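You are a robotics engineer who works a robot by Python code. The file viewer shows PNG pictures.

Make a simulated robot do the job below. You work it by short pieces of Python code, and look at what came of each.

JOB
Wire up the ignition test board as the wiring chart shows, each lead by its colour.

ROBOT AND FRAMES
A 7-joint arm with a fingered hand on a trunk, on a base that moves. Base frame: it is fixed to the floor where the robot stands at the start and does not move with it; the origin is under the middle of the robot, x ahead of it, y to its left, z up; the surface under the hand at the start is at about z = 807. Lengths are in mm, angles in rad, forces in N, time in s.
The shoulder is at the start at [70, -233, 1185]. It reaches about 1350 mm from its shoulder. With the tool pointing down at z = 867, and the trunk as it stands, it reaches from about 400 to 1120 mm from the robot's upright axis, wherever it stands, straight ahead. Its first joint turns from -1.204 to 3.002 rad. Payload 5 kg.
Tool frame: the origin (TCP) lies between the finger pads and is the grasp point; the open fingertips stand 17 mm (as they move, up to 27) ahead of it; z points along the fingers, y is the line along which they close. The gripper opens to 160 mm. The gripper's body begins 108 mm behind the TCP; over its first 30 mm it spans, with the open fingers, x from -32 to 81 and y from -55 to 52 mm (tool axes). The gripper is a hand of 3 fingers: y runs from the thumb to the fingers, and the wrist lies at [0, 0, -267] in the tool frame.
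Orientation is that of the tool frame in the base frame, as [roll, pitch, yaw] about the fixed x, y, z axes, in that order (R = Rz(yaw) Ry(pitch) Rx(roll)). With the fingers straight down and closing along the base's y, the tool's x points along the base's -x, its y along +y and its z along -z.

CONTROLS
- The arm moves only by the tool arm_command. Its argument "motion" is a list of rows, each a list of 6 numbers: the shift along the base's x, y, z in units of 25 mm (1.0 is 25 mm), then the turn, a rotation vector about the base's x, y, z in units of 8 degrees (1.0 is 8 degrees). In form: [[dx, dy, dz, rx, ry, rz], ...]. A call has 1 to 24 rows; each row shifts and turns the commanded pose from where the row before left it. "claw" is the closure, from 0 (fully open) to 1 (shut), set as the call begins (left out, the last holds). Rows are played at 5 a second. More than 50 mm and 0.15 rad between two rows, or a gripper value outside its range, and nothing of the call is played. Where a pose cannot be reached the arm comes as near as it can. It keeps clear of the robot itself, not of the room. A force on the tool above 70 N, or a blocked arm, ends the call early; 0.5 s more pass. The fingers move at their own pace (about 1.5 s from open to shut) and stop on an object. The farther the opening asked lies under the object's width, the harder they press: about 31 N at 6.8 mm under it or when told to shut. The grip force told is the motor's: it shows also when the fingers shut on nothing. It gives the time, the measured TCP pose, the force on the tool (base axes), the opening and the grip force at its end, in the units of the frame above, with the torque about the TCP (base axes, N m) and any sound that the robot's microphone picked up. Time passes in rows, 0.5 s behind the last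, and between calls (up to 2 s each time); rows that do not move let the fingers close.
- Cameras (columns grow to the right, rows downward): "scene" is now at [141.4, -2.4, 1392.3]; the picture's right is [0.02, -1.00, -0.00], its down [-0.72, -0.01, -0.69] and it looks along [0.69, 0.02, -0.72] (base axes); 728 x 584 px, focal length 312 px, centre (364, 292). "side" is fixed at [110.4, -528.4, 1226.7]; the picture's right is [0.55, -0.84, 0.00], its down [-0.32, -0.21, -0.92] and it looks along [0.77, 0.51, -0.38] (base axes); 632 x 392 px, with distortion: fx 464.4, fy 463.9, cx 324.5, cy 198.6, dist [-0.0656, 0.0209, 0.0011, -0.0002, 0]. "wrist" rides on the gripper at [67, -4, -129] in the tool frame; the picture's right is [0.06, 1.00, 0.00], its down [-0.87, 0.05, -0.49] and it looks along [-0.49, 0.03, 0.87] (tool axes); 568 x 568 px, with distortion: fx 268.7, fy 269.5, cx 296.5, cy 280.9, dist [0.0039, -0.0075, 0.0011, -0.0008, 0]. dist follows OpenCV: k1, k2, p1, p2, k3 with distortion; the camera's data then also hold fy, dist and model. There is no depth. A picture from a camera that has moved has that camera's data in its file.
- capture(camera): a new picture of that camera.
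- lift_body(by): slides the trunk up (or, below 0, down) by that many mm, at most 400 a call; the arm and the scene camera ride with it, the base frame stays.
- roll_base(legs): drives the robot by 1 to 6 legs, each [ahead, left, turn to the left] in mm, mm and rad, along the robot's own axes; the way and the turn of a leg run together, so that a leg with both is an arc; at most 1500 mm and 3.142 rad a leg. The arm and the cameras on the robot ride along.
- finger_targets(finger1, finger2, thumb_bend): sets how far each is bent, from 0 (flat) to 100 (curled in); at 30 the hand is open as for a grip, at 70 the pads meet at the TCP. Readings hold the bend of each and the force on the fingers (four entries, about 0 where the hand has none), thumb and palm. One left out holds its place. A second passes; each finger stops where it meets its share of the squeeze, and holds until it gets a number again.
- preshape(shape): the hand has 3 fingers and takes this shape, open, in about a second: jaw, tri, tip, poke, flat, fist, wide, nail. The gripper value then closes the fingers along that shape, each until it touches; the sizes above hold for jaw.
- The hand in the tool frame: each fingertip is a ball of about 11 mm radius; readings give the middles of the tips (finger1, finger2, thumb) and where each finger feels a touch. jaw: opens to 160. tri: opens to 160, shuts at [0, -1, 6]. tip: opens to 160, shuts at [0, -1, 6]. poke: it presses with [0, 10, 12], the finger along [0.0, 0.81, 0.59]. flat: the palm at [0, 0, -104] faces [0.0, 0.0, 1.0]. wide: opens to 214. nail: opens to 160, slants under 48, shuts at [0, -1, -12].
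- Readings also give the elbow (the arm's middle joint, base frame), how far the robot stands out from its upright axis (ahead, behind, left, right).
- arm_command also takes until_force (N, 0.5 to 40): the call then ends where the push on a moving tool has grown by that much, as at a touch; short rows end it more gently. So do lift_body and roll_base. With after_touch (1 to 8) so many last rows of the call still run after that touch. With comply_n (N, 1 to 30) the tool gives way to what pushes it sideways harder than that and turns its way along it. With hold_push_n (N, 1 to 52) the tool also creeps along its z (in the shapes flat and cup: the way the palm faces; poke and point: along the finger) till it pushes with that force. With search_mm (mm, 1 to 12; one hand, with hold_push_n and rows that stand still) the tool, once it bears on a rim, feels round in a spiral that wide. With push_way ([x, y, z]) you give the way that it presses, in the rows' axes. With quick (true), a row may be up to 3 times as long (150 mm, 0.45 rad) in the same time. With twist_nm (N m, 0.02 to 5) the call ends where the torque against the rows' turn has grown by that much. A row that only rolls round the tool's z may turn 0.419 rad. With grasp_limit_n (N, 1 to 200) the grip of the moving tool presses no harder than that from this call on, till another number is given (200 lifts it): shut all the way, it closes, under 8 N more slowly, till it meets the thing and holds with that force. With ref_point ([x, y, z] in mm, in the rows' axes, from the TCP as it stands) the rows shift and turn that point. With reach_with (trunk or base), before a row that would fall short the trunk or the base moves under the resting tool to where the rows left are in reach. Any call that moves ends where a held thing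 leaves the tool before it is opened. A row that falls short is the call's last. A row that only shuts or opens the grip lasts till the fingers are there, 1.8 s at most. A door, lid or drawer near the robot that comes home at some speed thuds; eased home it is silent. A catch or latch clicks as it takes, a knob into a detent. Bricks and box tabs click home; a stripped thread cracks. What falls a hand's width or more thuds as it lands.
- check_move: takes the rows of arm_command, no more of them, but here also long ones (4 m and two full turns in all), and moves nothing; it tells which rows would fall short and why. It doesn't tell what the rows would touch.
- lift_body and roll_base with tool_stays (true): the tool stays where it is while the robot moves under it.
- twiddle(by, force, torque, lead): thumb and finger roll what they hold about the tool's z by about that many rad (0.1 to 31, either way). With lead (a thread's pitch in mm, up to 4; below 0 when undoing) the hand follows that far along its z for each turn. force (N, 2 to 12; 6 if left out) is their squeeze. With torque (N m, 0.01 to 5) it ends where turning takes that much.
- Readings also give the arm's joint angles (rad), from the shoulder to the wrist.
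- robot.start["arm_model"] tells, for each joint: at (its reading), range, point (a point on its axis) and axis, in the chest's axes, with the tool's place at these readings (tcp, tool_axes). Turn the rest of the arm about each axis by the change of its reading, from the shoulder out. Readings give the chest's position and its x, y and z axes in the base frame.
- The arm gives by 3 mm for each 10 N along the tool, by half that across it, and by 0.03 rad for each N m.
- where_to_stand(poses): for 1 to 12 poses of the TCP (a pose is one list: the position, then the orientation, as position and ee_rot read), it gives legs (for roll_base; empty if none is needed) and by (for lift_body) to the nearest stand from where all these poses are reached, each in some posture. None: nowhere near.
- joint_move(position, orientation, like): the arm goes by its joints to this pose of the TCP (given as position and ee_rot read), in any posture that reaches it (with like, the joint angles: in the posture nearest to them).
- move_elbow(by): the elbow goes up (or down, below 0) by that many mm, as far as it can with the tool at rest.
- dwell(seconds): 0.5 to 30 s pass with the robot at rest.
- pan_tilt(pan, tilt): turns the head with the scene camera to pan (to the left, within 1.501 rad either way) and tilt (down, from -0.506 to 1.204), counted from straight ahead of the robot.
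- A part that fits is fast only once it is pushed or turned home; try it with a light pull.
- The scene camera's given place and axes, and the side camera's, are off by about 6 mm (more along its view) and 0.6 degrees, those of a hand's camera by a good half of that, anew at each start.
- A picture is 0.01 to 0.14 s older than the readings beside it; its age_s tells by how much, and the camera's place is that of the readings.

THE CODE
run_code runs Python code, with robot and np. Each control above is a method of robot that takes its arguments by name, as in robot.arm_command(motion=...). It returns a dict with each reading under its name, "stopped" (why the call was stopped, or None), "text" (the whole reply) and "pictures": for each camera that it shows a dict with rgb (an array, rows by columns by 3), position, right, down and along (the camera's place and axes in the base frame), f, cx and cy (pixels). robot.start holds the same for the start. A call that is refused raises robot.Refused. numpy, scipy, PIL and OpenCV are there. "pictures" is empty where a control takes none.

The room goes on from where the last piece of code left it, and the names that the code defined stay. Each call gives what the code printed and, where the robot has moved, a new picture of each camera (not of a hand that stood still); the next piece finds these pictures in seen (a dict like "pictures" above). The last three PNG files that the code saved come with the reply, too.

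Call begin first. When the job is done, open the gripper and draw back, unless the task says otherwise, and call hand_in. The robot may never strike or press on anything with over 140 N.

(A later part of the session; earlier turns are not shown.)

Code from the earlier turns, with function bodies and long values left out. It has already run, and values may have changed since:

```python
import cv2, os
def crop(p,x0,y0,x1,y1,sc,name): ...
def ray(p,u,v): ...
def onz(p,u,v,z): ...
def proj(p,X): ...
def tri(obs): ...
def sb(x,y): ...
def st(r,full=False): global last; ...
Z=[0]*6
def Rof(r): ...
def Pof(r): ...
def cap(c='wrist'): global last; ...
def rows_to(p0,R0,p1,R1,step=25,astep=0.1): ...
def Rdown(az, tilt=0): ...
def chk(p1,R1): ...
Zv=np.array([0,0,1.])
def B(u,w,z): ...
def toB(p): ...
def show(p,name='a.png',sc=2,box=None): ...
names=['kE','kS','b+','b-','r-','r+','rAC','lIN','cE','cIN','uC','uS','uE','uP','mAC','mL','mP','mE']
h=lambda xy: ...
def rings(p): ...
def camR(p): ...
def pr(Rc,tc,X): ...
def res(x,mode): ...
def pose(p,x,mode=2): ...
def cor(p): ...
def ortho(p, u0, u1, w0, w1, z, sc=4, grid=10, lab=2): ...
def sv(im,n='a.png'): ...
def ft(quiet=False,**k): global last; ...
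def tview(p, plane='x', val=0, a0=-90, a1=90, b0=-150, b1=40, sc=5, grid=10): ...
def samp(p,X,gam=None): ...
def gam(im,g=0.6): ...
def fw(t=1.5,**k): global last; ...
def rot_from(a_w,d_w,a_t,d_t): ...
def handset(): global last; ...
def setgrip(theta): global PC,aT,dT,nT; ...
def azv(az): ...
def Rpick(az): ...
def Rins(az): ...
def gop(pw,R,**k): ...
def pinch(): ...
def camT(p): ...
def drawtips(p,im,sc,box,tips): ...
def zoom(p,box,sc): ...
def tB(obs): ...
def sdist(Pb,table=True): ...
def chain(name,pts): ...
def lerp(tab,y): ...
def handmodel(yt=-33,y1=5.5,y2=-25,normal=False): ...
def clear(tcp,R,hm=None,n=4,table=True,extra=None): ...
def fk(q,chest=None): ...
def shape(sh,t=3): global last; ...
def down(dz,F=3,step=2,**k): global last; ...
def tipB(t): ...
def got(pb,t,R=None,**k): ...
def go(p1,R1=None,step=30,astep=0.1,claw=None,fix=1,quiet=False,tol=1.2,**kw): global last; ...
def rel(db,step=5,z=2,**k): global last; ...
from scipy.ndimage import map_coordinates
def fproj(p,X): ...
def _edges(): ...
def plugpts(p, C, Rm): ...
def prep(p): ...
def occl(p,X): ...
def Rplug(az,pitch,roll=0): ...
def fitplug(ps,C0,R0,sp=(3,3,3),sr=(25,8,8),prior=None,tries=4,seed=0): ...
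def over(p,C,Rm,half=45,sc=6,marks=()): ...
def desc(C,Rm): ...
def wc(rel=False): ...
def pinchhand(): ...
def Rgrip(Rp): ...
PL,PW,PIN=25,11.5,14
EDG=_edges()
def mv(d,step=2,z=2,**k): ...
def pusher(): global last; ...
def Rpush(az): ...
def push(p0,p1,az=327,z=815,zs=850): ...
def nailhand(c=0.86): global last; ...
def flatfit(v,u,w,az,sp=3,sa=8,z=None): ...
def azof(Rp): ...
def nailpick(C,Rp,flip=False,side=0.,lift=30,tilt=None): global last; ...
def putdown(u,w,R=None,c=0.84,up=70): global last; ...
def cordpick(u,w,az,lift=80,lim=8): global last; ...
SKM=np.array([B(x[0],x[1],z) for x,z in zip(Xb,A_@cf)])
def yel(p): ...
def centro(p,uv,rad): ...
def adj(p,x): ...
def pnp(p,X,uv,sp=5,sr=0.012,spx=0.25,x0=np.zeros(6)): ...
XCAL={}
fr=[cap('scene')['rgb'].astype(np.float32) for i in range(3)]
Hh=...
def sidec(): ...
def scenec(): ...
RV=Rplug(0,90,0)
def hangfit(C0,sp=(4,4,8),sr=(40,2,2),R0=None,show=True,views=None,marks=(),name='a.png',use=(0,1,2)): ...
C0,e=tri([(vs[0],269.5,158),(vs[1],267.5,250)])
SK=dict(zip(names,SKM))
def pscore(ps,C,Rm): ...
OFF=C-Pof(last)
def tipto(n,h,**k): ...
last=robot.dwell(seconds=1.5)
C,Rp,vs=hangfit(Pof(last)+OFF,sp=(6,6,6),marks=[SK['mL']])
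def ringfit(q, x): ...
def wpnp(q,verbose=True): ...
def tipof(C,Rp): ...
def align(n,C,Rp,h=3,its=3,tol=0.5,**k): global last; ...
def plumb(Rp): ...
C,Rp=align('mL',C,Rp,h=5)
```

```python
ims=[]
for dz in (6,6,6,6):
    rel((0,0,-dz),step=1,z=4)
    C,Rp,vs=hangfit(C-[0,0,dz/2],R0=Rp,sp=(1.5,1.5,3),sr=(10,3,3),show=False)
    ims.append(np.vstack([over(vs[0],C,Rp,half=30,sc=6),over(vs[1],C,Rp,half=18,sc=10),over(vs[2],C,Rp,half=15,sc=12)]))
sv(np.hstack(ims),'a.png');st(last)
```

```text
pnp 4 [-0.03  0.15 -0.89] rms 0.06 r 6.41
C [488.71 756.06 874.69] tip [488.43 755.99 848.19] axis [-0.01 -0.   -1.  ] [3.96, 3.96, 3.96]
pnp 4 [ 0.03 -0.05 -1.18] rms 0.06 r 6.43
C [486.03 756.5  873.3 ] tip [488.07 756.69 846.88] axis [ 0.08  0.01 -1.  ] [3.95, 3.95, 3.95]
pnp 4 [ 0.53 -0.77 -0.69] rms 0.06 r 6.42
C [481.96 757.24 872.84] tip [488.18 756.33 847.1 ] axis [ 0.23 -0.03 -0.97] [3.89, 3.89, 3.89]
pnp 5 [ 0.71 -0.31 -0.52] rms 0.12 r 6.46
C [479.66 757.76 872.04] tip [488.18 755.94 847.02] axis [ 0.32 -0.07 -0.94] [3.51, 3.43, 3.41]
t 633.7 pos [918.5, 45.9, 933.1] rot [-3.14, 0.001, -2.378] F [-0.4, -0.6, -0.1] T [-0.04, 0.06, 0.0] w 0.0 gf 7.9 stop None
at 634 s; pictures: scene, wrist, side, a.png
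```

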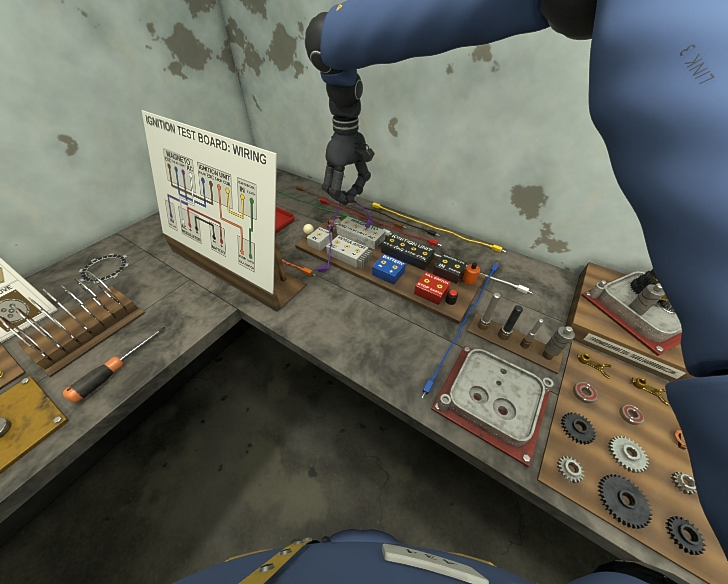

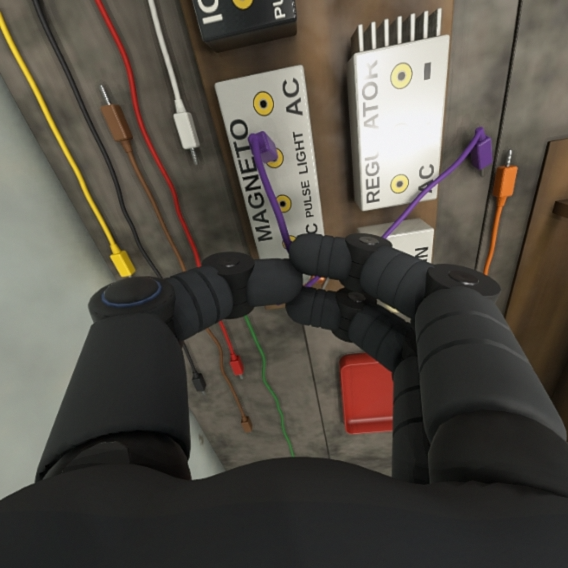

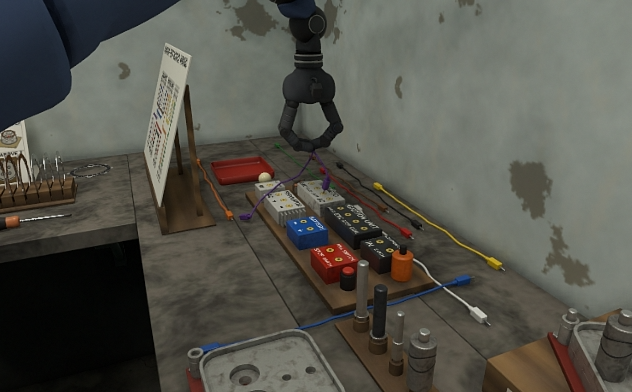

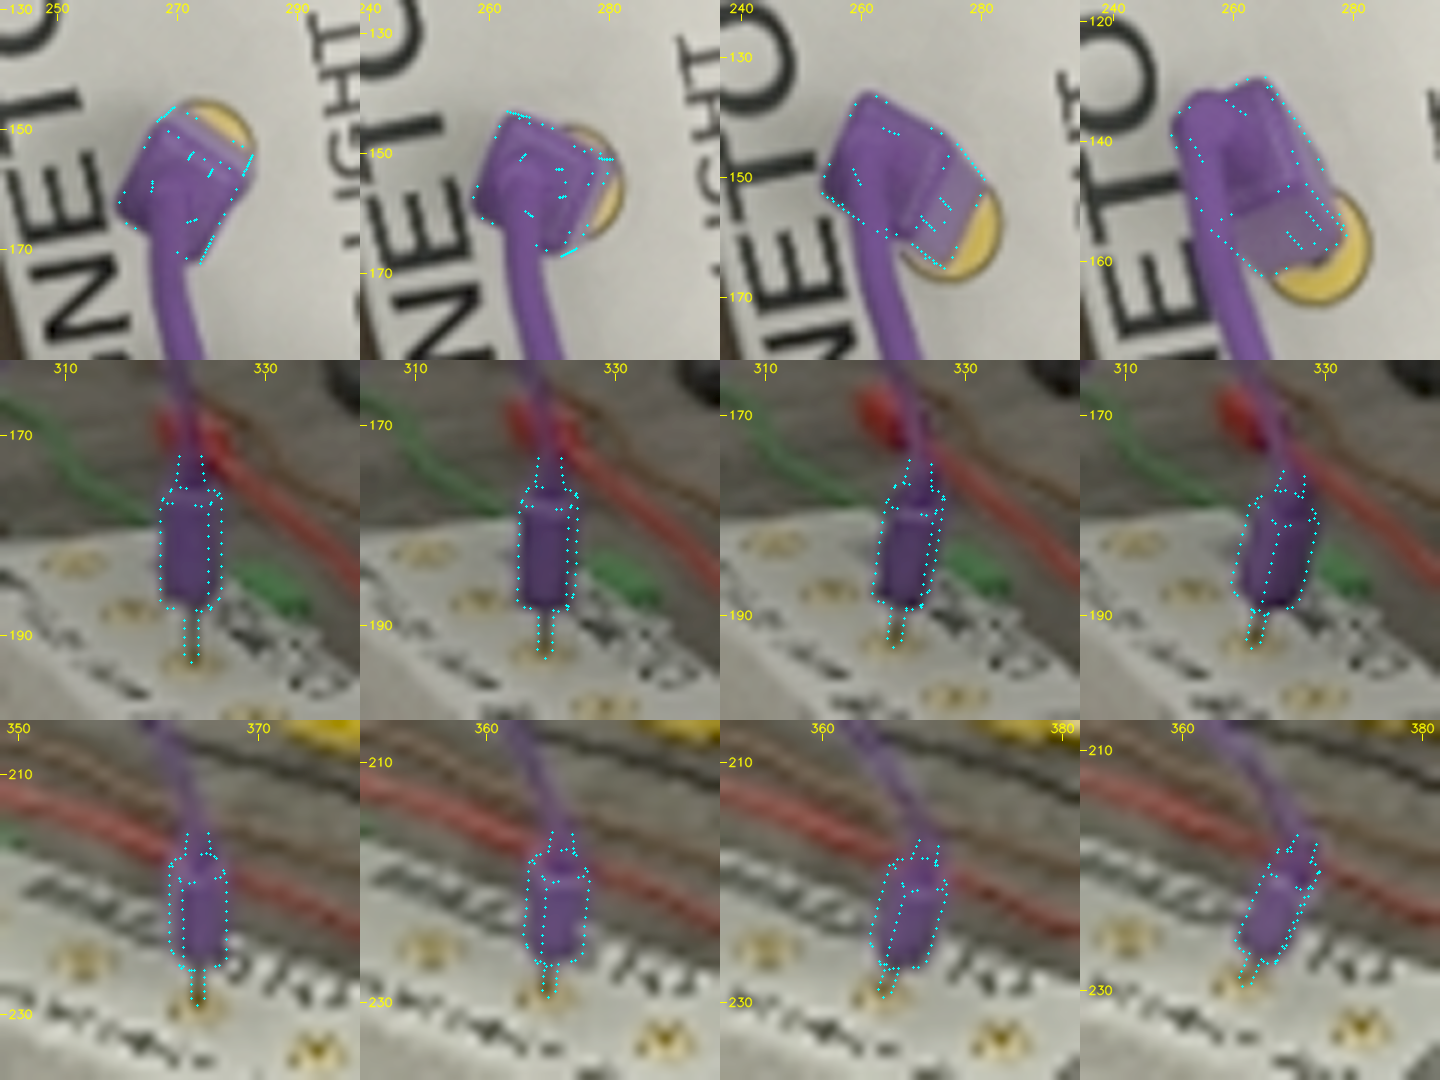

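```python
rel((0,0,60),step=10)
Rr=Rof(last)
go(B(370,640,1000),Rr,step=12,quiet=True)
go(B(290,510,935),Rr,step=12,quiet=True)
go(B(290,510,905),Rr,step=6,quiet=True)
go(B(310,515,860),Rr,step=6,quiet=True)
putdown(335,520)
v1=wc();sv(ortho(v1,170,450,440,620,805,sc=4),'b.png')
```

```text
t 660.9 pos [617.3, 0.8, 798.1] rot [-3.137, 0.003, -2.375] F [-0.3, -0.3, 1.5] T [-0.03, -0.01, -0.01] w 0.0 gf 7.9 stop stopped in row 12: the force on the tool changed by as much as was asked; the commanded pose now lies on the row's line, as far along as the tool got
at 666 s; pictures: scene, wrist, side, b.png
```

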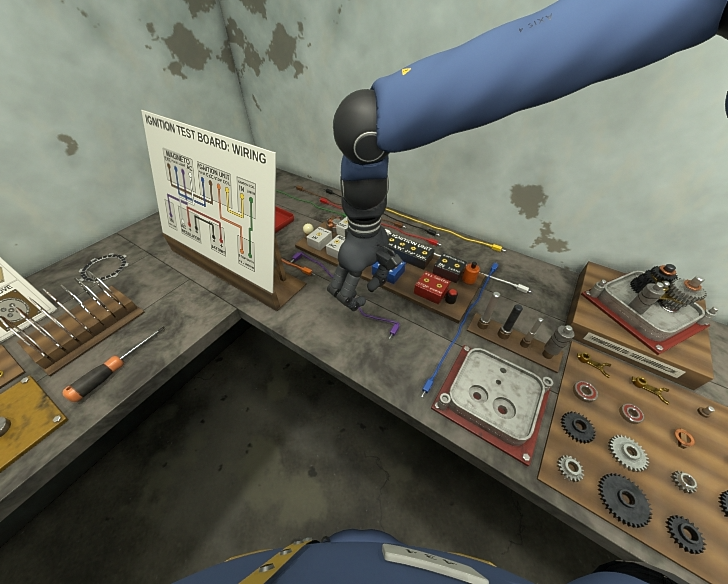

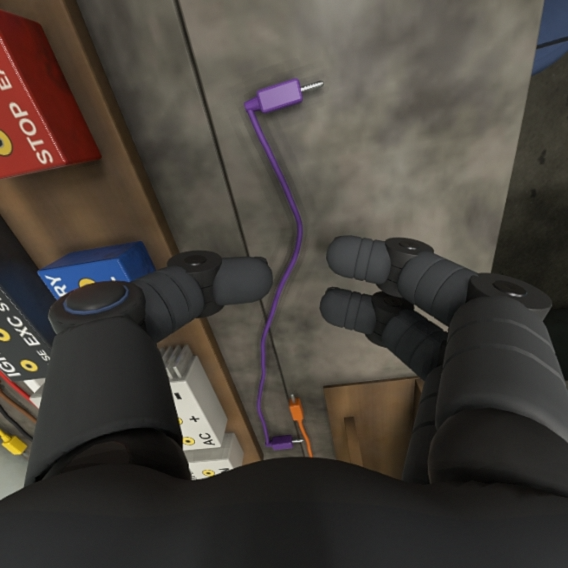

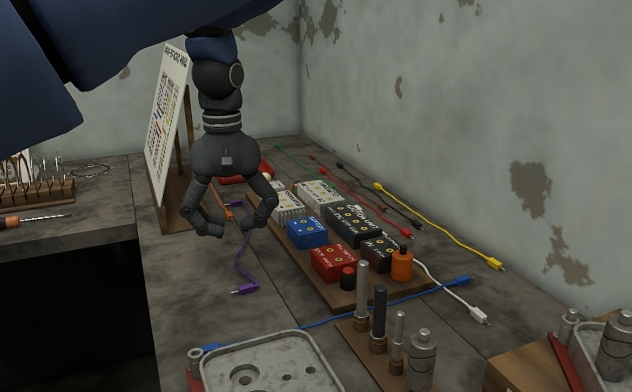

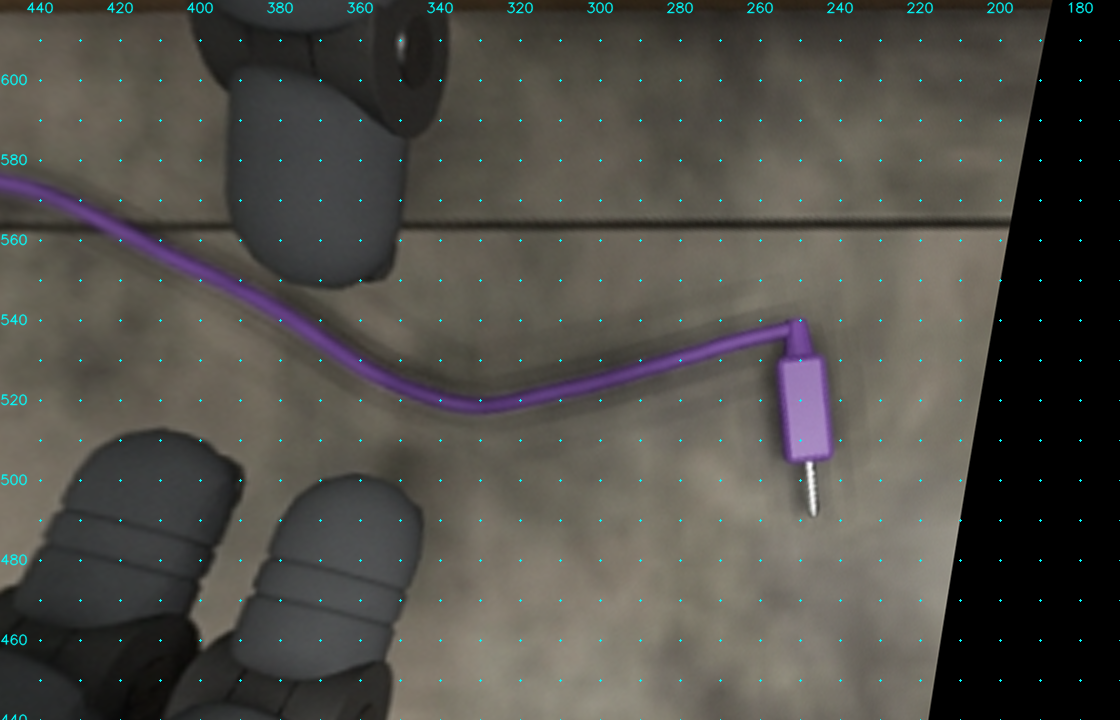

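```python
def bdir(az): return toB(azv(az))[:2]
J=np.array([250.5,538]);az=241
c=J-31*bdir(az)+np.array([0,-3.5])
last=robot.arm_command(motion=[Z]*4,claw=0.84)
cordpick(c[0],c[1],az,lift=70,lim=12)
q=cap('side');sv(gam(zoom(q,(200,170,330,300),7),.7),'b.png')
```

```text
t 674.5 pos [598.0, -55.3, 798.9] rot [-3.141, 0.006, -2.077] F [-0.3, 0.1, 0.1] T [-0.01, -0.01, 0.04] w 24.3 gf 0.0 stop stopped in row 17: the force on the tool changed by as much as was asked; the commanded pose now lies on the row's line, as far along as the tool got
[1.9, 0.0, 0.0, 0.0, 1.3, 0.0] [[15.1, 6.0, -11.5], [-14.7, 5.3, -12.2], [-0.5, -11.6, -13.6]]
t 680.1 pos [598.6, -57.1, 867.2] rot [-3.141, 0.006, -2.077] F [-0.5, 0.4, -0.8] T [0.0, -0.01, -0.03] w 0.2 gf 11.9 stop None
[0.0, 0.0, 0.1, 0.0, 0.0, 0.1] [[15.1, 6.0, -11.5], [-14.7, 5.3, -12.2], [0.3, -10.7, -12.2]]
at 681 s; pictures: scene, wrist, side, a.png, b.png
```

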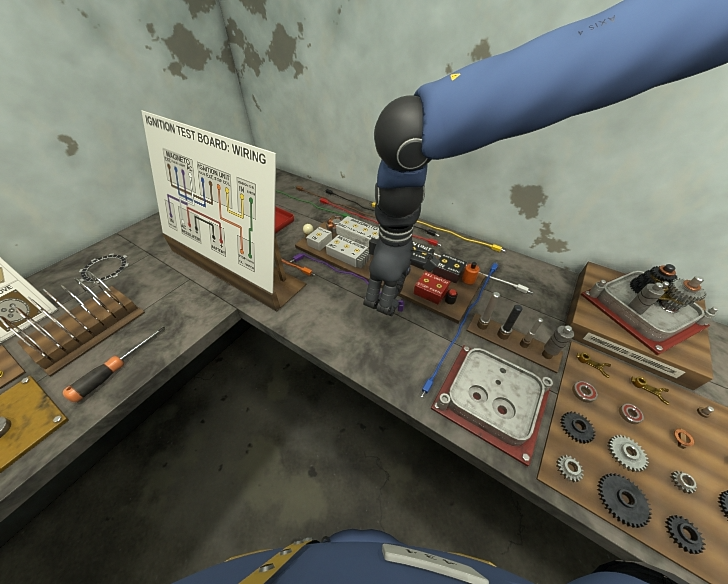

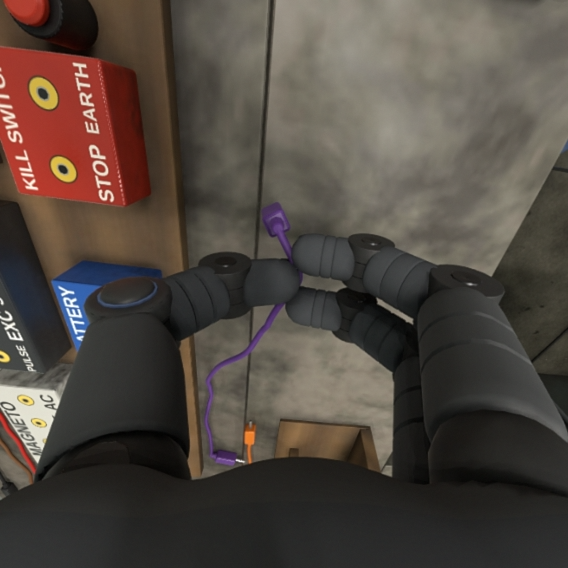

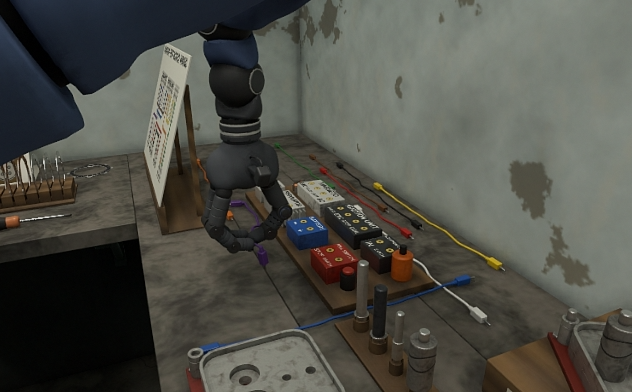

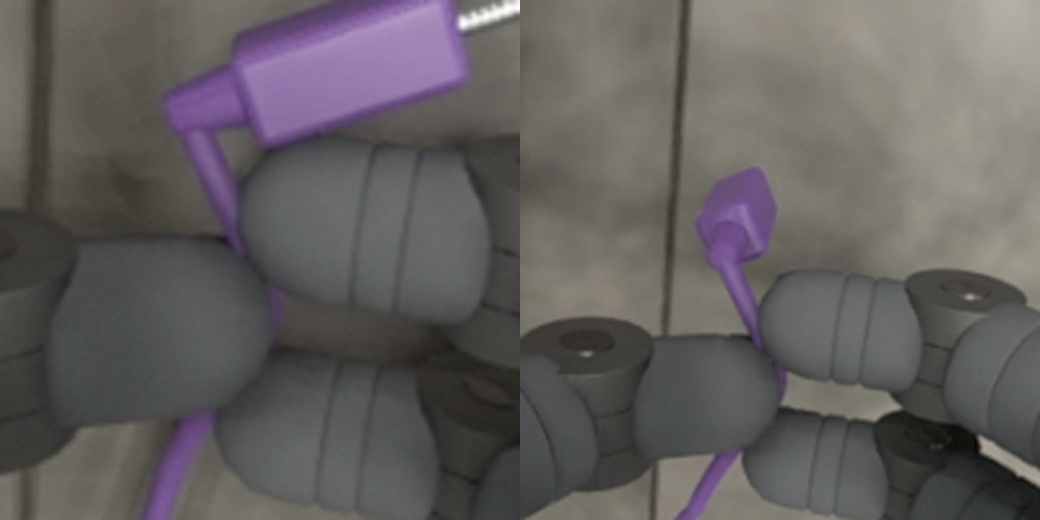

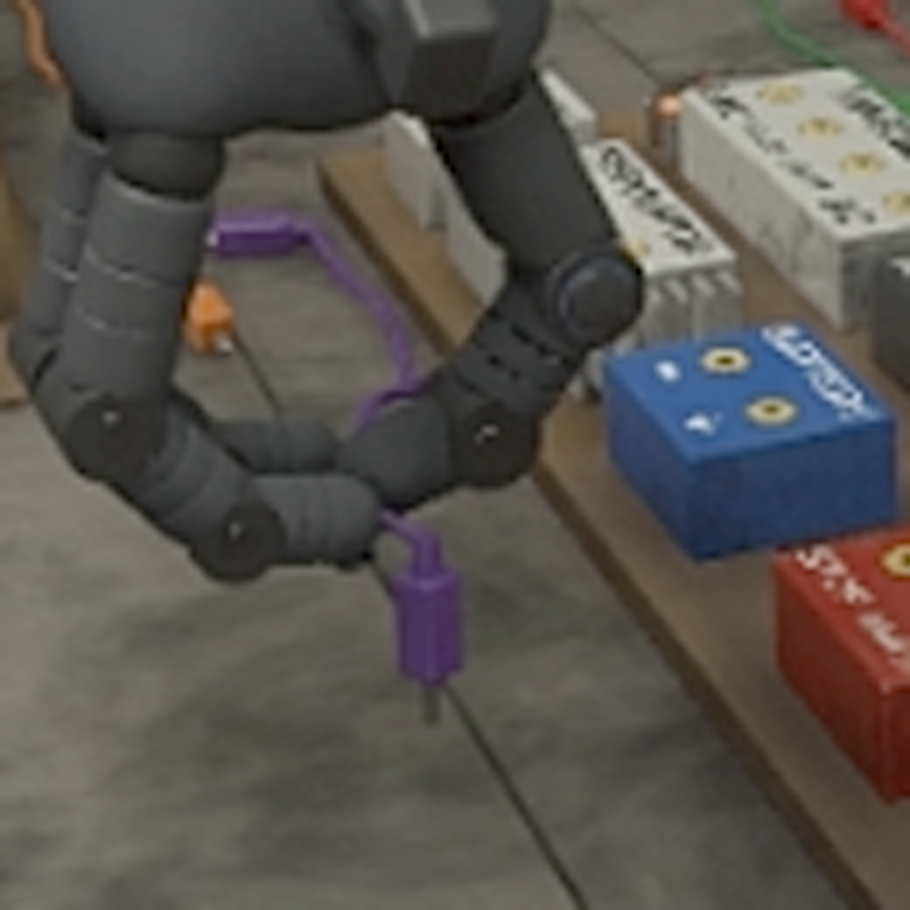

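```python
def inhand(ct=(31,-12,19),sp=(5,5,5)):
    C,Rp,vs=hangfit(Pof(last)+Rof(last)@np.array(ct,float),sp=sp);print('in tool',Rof(last).T@(C-Pof(last)));return C,Rp
rel((0,0,30),step=8,grasp_limit_n=20);last=robot.dwell(seconds=1)
C,Rp=inhand();OFF=C-Pof(last)
rel((0,0,60),step=10)
tipto('mL',60,step=12);tipto('mL',15,step=6);last=robot.dwell(seconds=1.5);st(last)
C,Rp,vs=hangfit(Pof(last)+OFF,sp=(5,5,5),marks=[SK['mL']]);print(toB(C-Pof(last)),toB(OFF))
def align(n,C,Rp,h=4,its=4,tol=0.6,**k):
    global last
    for i in range(its):
        d=SK[n]+[0,0,h+PL/2+PIN]-C
        if i>0:
            if np.linalg.norm(d[:2])<tol: break
            d*=0.65
            if -3<d[2]<1: d[2]=0
        mv(d,step=2,z=5);C,Rp,vs=hangfit(C+d,R0=plumb(Rp),sp=(1.5,1.5,2),sr=(15,.7,.7),marks=[SK[n]],**k)
        print('  err',toB(C-SK[n]-[0,0,PL/2+PIN]))
    return C,Rp
C,Rp=align('mL',C,Rp,h=5)
```

```text
pnp 5 [-0.99 -0.57  0.88] rms 0.06 r 6.52
C [253.38 546.36 883.61] tip [253.68 546.01 857.11] axis [ 0.01 -0.01 -1.  ] [3.26, 3.26, 3.26]
in tool [ 27.28 -11.58  14.04]
t 701.5 pos [903.5, 27.0, 902.0] rot [-3.139, 0.008, -2.076] F [0.6, -0.4, -0.2] T [0.01, -0.01, 0.03] w 0.2 gf 20.2 stop None
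pnp 5 [ 0.17 -0.3   0.39] rms 0.07 r 6.42
C [489.55 755.96 891.5 ] tip [488.71 756.62 865.03] axis [-0.03  0.03 -1.  ] [2.88, 2.88, 2.88]
[-25.49  13.09 -10.5 ] [-26.31  13.47 -14.19]
pnp 5 [ 0.09 -0.21 -1.34] rms 0.15 r 6.52
C [487.65 754.57 875.83] tip [487.37 754.58 849.33] axis [-0.01  0.   -1.  ] [2.89, 2.89, 2.89]
  err [-0.67 -1.44  1.56]
pnp 5 [ 0.32  0.2  -0.93] rms 0.14 r 6.47
C [487.9  756.51 880.1 ] tip [487.69 756.47 853.6 ] axis [-0.01 -0.   -1.  ] [3.08, 3.08, 3.07]
  err [-0.42  0.49  5.83]
pnp 5 [ 0.34  0.22 -0.91] rms 0.14 r 6.46
C [487.52 756.42 881.31] tip [487.49 756.66 854.81] axis [-0.    0.01 -1.  ] [3.07, 3.07, 3.06]
  err [-0.8   0.41  7.03]
pnp 6 [ 0.27 -0.54  0.19] rms 0.10 r 6.42
C [488.73 755.8  881.26] tip [488.36 756.08 854.76] axis [-0.01  0.01 -1.  ] [3.05, 3.05, 3.05]
  err [ 0.41 -0.21  6.99]
at 713 s; pictures: scene, wrist, side, a.png
```

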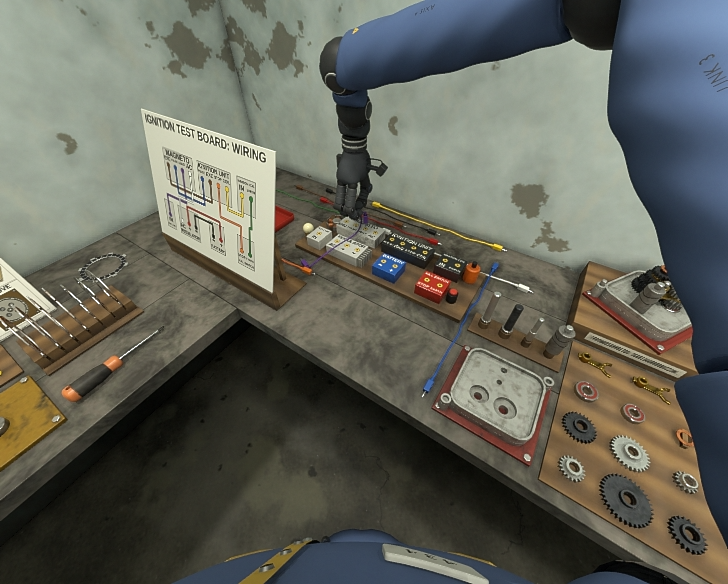

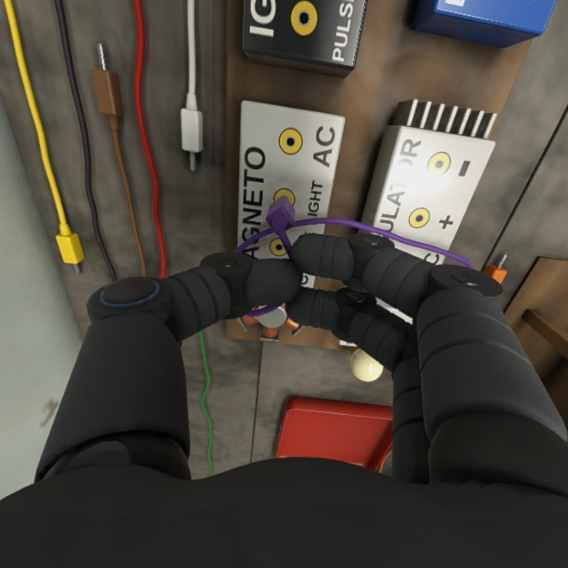

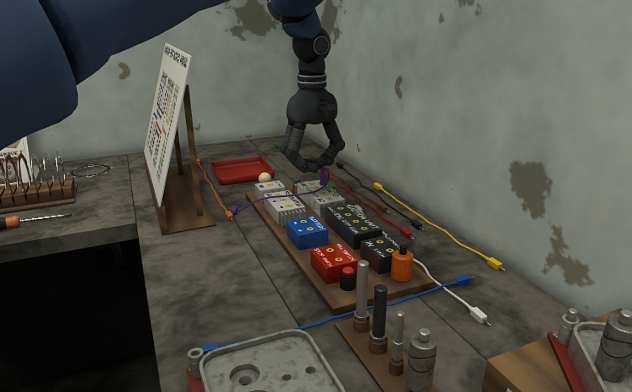

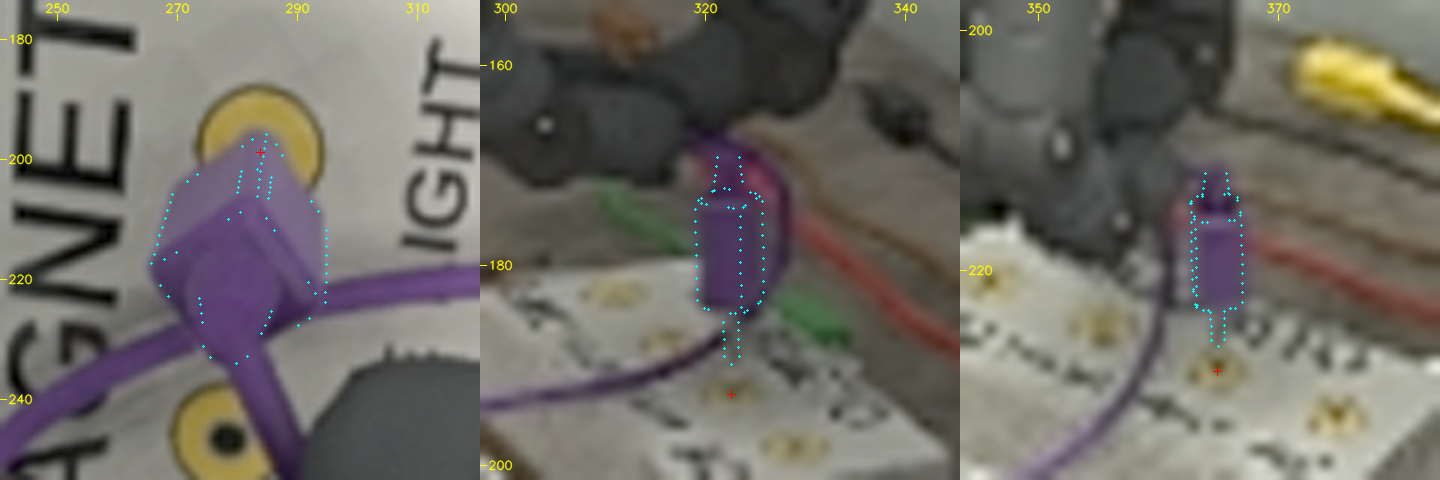

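```python
ims=[]
for dz in (7,4,4,4):
    rel((0,0,-dz),step=1,z=4,until_force=10);st(last);print(last['finger forces'])
    C,Rp,vs=hangfit(C-[0,0,dz/2],R0=Rp,sp=(1.5,1.5,3),sr=(10,3,3),show=False)
    ims.append(np.vstack([over(vs[0],C,Rp,half=45,sc=4),over(vs[1],C,Rp,half=18,sc=10),over(vs[2],C,Rp,half=15,sc=12)]))
    if last['stopped'] or Rp[2,0]>-0.97:break
sv(np.hstack(ims),'a.png')
```

```text
t 715.8 pos [903.3, 27.3, 886.1] rot [-3.139, 0.008, -2.076] F [0.0, 0.3, 0.3] T [0.0, 0.02, 0.0] w 0.2 gf 20.1 stop None
[0.0, 0.0, 0.0, 0.0, 0.0, 0.0]
pnp 6 [-0.12 -0.25  0.49] rms 0.27 r 6.50
C [488.46 755.76 875.05] tip [488.08 755.78 848.55] axis [-0.01  0.   -1.  ] [2.77, 2.77, 2.77]
t 717.6 pos [903.3, 26.9, 882.2] rot [-3.139, 0.008, -2.076] F [-0.3, -1.3, -0.1] T [-0.02, 0.0, -0.02] w 0.2 gf 20.0 stop None
[0.1, 0.0, 0.0, 0.1, 0.0, 0.1]
pnp 5 [-0.2  -0.4  -0.64] rms 0.19 r 6.41
C [488.33 755.7  873.7 ] tip [488.19 755.91 847.2 ] axis [-0.01  0.01 -1.  ] [2.9, 2.9, 2.9]
t 719.4 pos [902.0, 27.2, 878.5] rot [-3.139, 0.008, -2.076] F [-0.6, 0.9, -0.2] T [-0.02, -0.04, -0.01] w 0.2 gf 20.3 stop None
[0.0, 0.0, 0.0, 0.0, 0.0, 0.1]
pnp 4 [-0.25  0.11 -0.04] rms 0.10 r 6.45
C [488.8  755.6  872.76] tip [489.05 757.24 846.31] axis [ 0.01  0.06 -1.  ] [3.07, 3.07, 3.07]
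t 721.2 pos [902.0, 27.9, 874.2] rot [-3.139, 0.008, -2.076] F [0.4, -0.3, 0.9] T [-0.03, 0.03, 0.04] w 0.2 gf 20.2 stop None
[0.0, 0.0, 0.0, 0.0, 0.1, 0.1]
pnp 3 [-0.11 -0.28  0.38] rms 0.06 r 6.48
C [489.42 755.89 872.31] tip [487.77 756.33 845.86] axis [-0.06  0.02 -1.  ] [2.93, 2.93, 2.93]
at 721 s; pictures: scene, wrist, side, a.png
```

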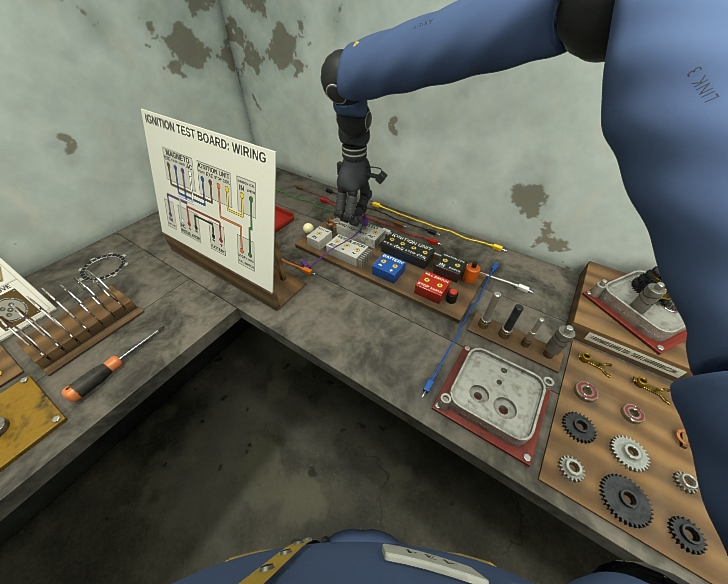

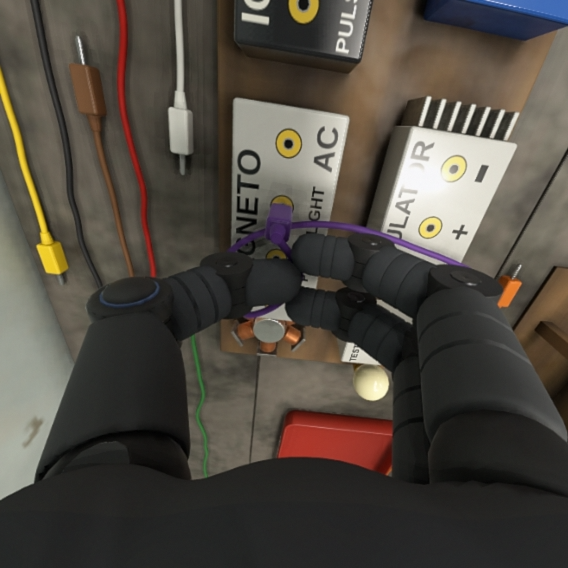

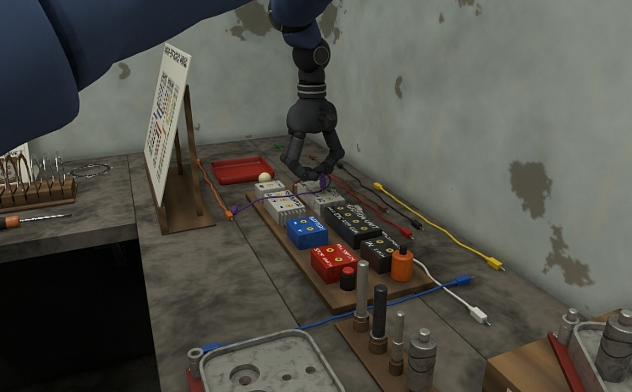

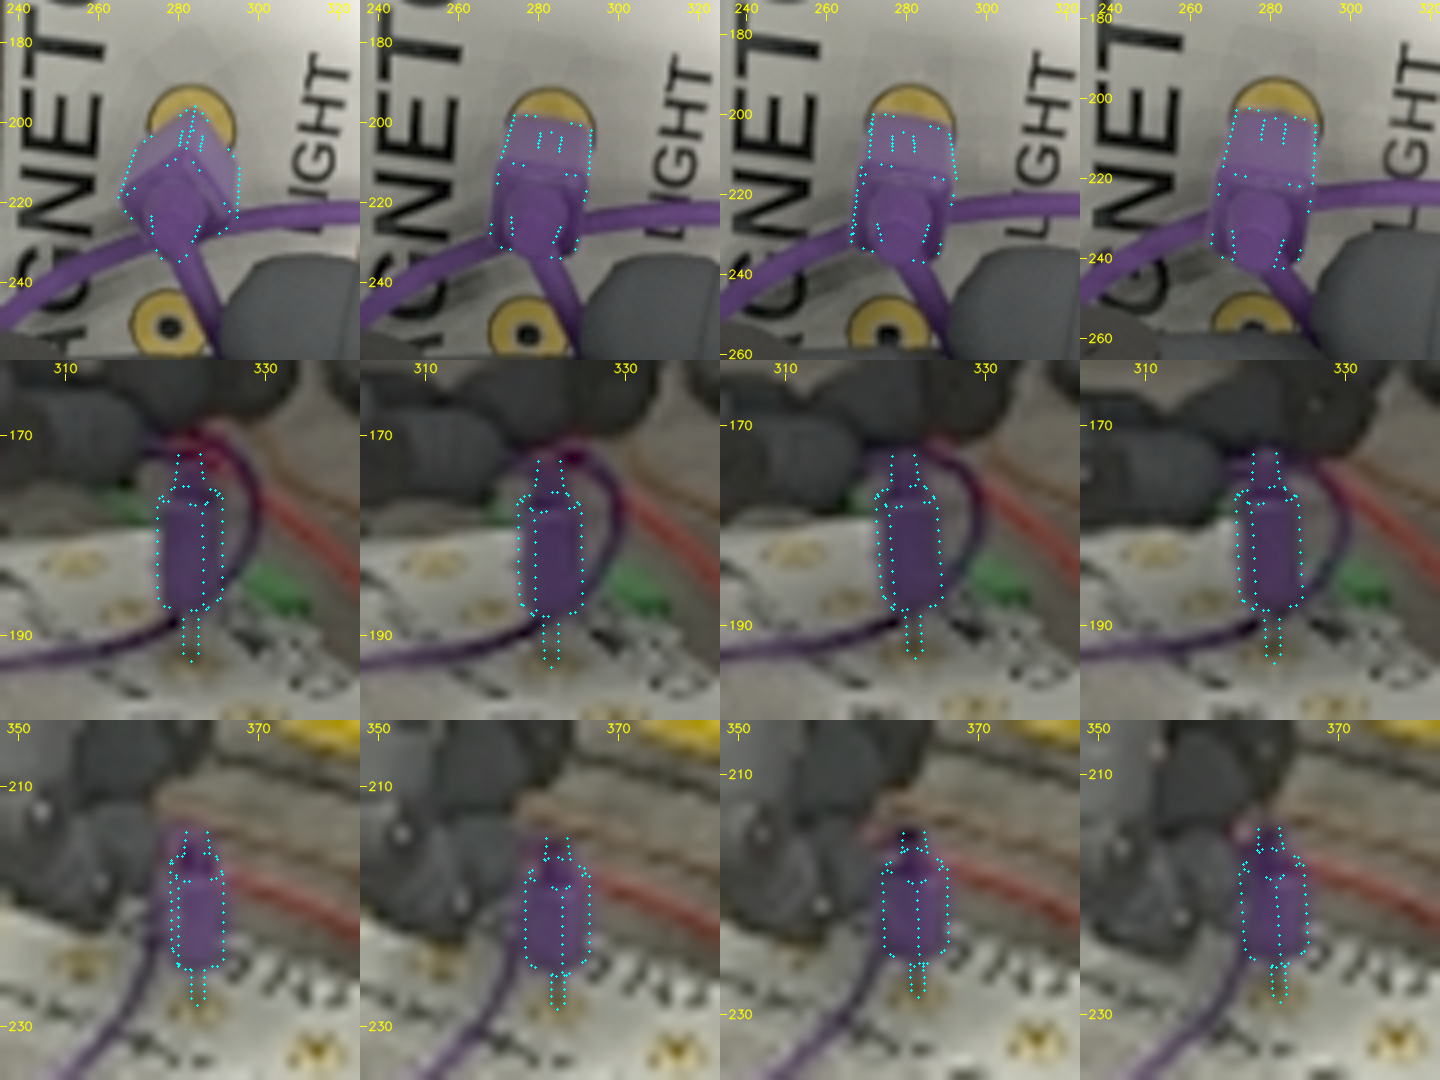

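```python
ims=[]
for dz in (4,4,4,3):
    top=C-Rp[:,0]*22.5;d=(SK['mL']-top);d[2]=0
    mv(d*0.6+[0,0,-dz],step=1,z=4,until_force=10);st(last);print(last['finger forces'])
    C,Rp,vs=hangfit(C-[0,0,1],R0=Rp,sp=(1.5,1.5,3),sr=(10,3,3),show=False)
    ims.append(np.vstack([over(vs[0],C,Rp,half=45,sc=4),over(vs[1],C,Rp,half=18,sc=10),over(vs[2],C,Rp,half=15,sc=12)]))
    if last['stopped'] or Rp[2,0]>-0.96:break
sv(np.hstack(ims),'a.png')
```

```text
t 723.2 pos [902.5, 25.4, 869.9] rot [-3.139, 0.008, -2.076] F [0.5, -0.2, 1.2] T [-0.04, 0.02, -0.02] w 0.2 gf 20.1 stop None
[0.1, 0.0, 0.1, 0.0, 0.0, 0.1]
pnp 3 [-0.12  0.29  0.43] rms 0.06 r 6.40
C [489.79 756.18 873.18] tip [486.52 755.12 846.91] axis [-0.12 -0.04 -0.99] [3.12, 3.12, 3.12]
t 725.2 pos [900.7, 24.1, 865.8] rot [-3.139, 0.008, -2.076] F [0.2, 0.3, 0.7] T [0.0, 0.01, 0.01] w 0.2 gf 20.1 stop None
[0.0, 0.1, 0.1, 0.0, 0.0, 0.0]
pnp 4 [ 0.2  -0.15  0.26] rms 0.07 r 6.42
C [490.86 755.13 871.89] tip [487.95 756.76 845.6 ] axis [-0.11  0.06 -0.99] [3.06, 3.06, 3.05]
t 727.4 pos [899.2, 20.9, 861.2] rot [-3.139, 0.004, -2.075] F [0.2, 0.7, 3.3] T [-0.02, 0.01, -0.01] w 0.2 gf 20.3 stop None
[0.8, 0.0, 0.1, 0.0, 0.4, 0.1]
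pnp 5 [ 0.77 -0.38  1.38] rms 0.27 r 6.31
C [490.51 755.07 870.23] tip [487.65 757.07 843.96] axis [-0.11  0.08 -0.99] [2.84, 2.84, 2.84]
t 729.7 pos [898.6, 18.7, 860.7] rot [-3.141, 0.008, -2.077] F [0.4, 1.0, 2.5] T [-0.02, -0.01, 0.01] w 0.2 gf 20.0 stop None
[0.8, 0.0, 0.0, 0.0, 0.7, 0.0]
pnp 5 [0.72 0.4  0.03] rms 0.20 r 6.42
C [489.06 755.88 867.99] tip [487.26 757.6  841.61] axis [-0.07  0.06 -1.  ] [2.72, 2.69, 2.69]
at 730 s; pictures: scene, wrist, side, a.png
```

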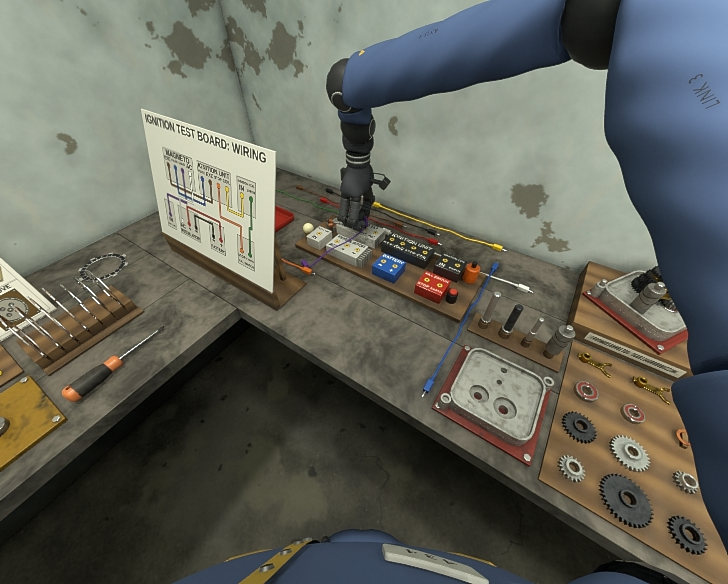

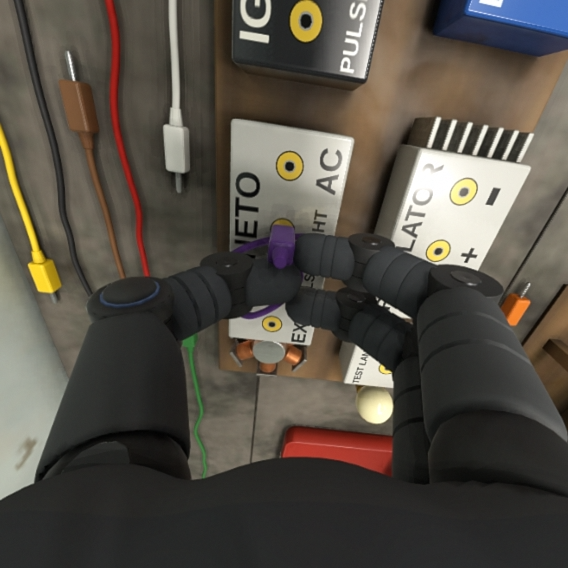

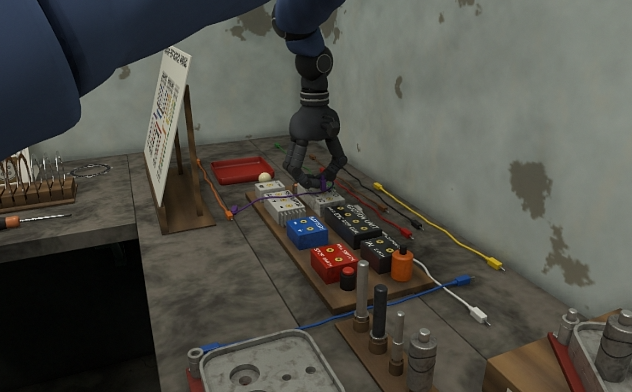

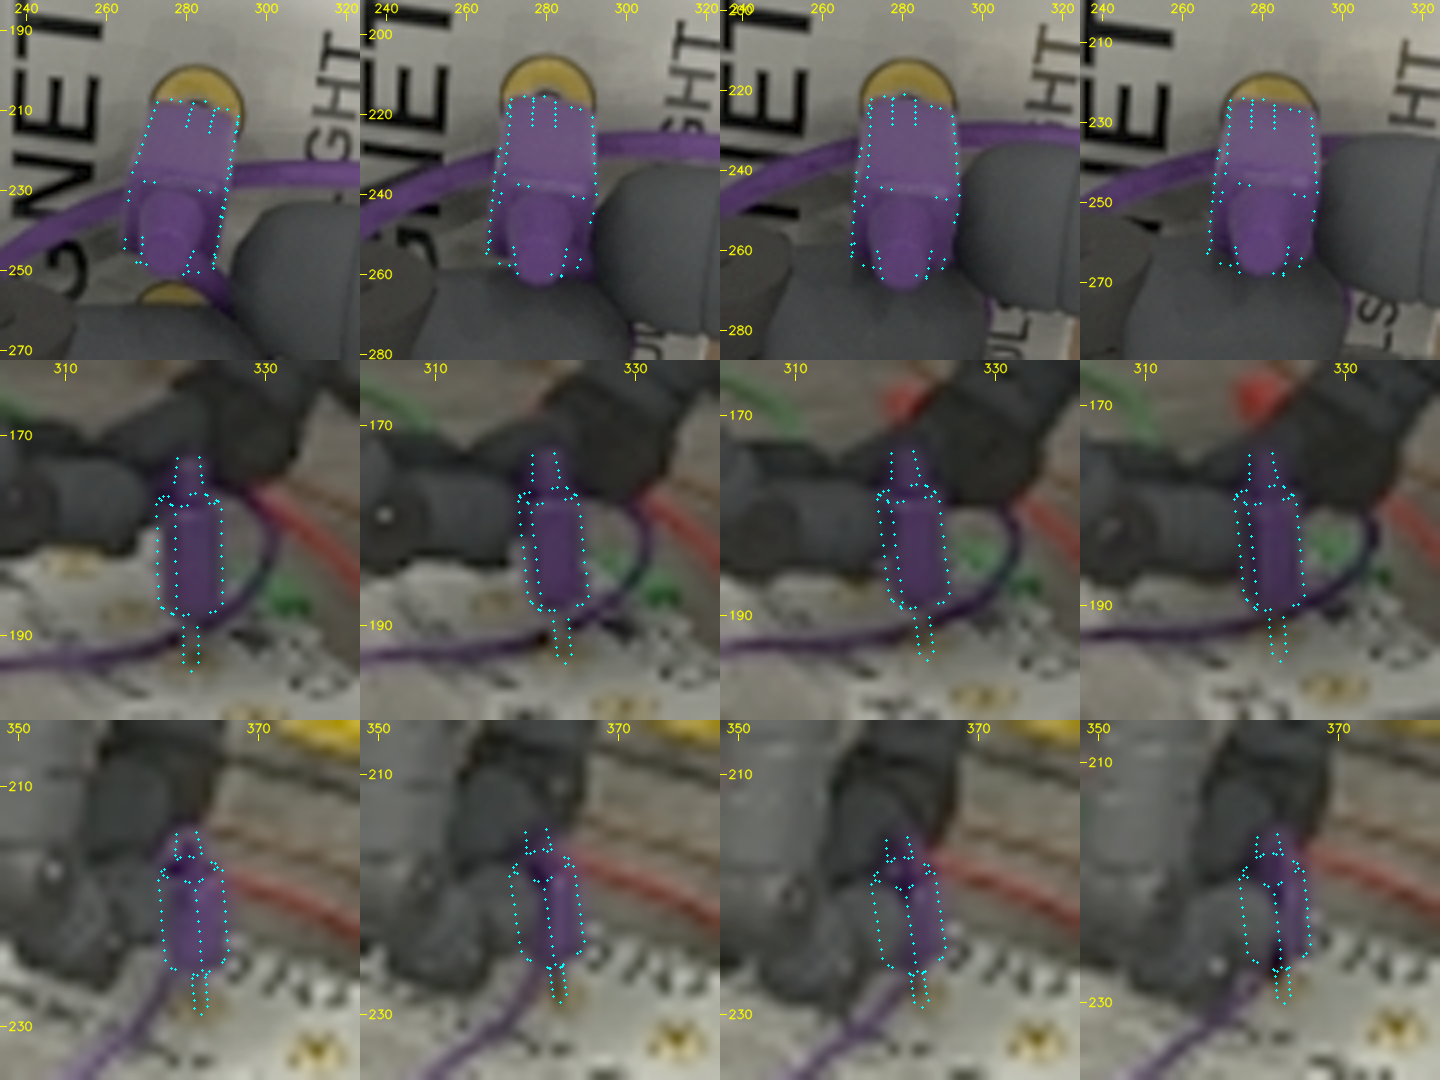

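```python
ims=[]
for dz in (3,3,3,3):
    top=C-Rp[:,0]*22.5;d=(SK['mL']-top);d[2]=0
    mv(d*0.3+[0,0,-dz],step=1,z=4,until_force=10);st(last);print(last['finger forces'],[l for l in last['text'].split('\n') if 'sound' in l or 'click' in l])
    C,Rp,vs=hangfit(C-[0,0,2],R0=Rp,sp=(1.5,1.5,2),sr=(5,3,3),show=False)
    ims.append(np.vstack([over(vs[0],C,Rp,half=45,sc=4),over(vs[1],C,Rp,half=18,sc=10),over(vs[2],C,Rp,half=15,sc=12)]))
    if last['stopped'] or Rp[2,0]>-0.96 or last['force'][2]>9:break
sv(np.hstack(ims),'a.png');print(last['text'])
```

```text
t 731.5 pos [898.7, 16.3, 858.3] rot [-3.138, 0.006, -2.074] F [-0.6, 0.9, 4.9] T [-0.1, 0.02, 0.02] w 0.2 gf 19.7 stop None
[1.2, 0.0, 0.0, 0.1, 1.2, 0.0] []
pnp 5 [ 1.34 -0.25  0.07] rms 0.16 r 6.42
C [489.67 756.7  863.28] tip [487.98 758.66 836.91] axis [-0.06  0.07 -1.  ] [2.54, 2.53, 2.51]
t 733.3 pos [899.0, 17.9, 855.0] rot [-3.138, 0.006, -2.074] F [-0.6, 0.7, 8.8] T [-0.09, 0.0, 0.02] w 0.2 gf 19.9 stop None
[1.7, 0.0, 0.0, 0.0, 2.1, 0.1] []
pnp 5 [-0.39  0.19  0.79] rms 0.23 r 6.38
C [488.03 755.72 866.04] tip [488.14 757.5  839.6 ] axis [ 0.    0.07 -1.  ] [2.72, 2.72, 2.72]
t 735.1 pos [899.5, 16.5, 855.2] rot [-3.136, 0.004, -2.074] F [0.2, 1.9, 9.7] T [-0.11, 0.01, 0.02] w 0.2 gf 20.0 stop None
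[2.3, 0.1, 0.0, 0.0, 2.6, 0.0] []
pnp 5 [ 0.71  0.31 -0.77] rms 0.30 r 6.40
C [487.51 755.98 865.58] tip [488.73 757.71 839.16] axis [ 0.05  0.07 -1.  ] [2.76, 2.76, 2.76]
time: 735.1
position: [899.5, 16.5, 855.2]
ee_rot: [-3.136, 0.004, -2.074]
force: [0.2, 1.9, 9.7]
mean force: [-0.34, 2.3, 9.44]
wrist_torque: [-0.11, 0.01, 0.02]
width: 0.2
grasp_force: 20.0
shape: nail
bend: [76.0, 77.0, 84.0]
finger forces: [2.3, 0.1, 0.0, 0.0, 2.6, 0.0]
fingertips: [[14.8, 5.6, -11.6], [-15.3, 3.9, -13.3], [0.1, -10.0, -13.4]]
touch: [[15.9, -3.5, -11.1], -, [9.9, -8.6, -12.8]]
joint angles: [1.916, 0.14, -2.145, 1.321, -1.136, 0.449, 0.117]
elbow: [605.5, -280.6, 1353.4]
joints allow a turn about the tool's z of: [2.967, -3.316]
trunk travel left (down, up): [-573.0, 367.0]
robot x, y, heading: [-2.5, -1.3, 0.005]
stands out: [976.0, 280.0, 280.0, 380.0]
chest position: [4.7, -2.0, 1180.2]
chest axes: [[1.0, 0.0, -0.0046], [0.0, 1.0, 0.0018], [0.0046, -0.0018, 1.0]]
head pan, tilt: [0.021, 0.803]
at 735 s; pictures: scene, wrist, side, a.png
```

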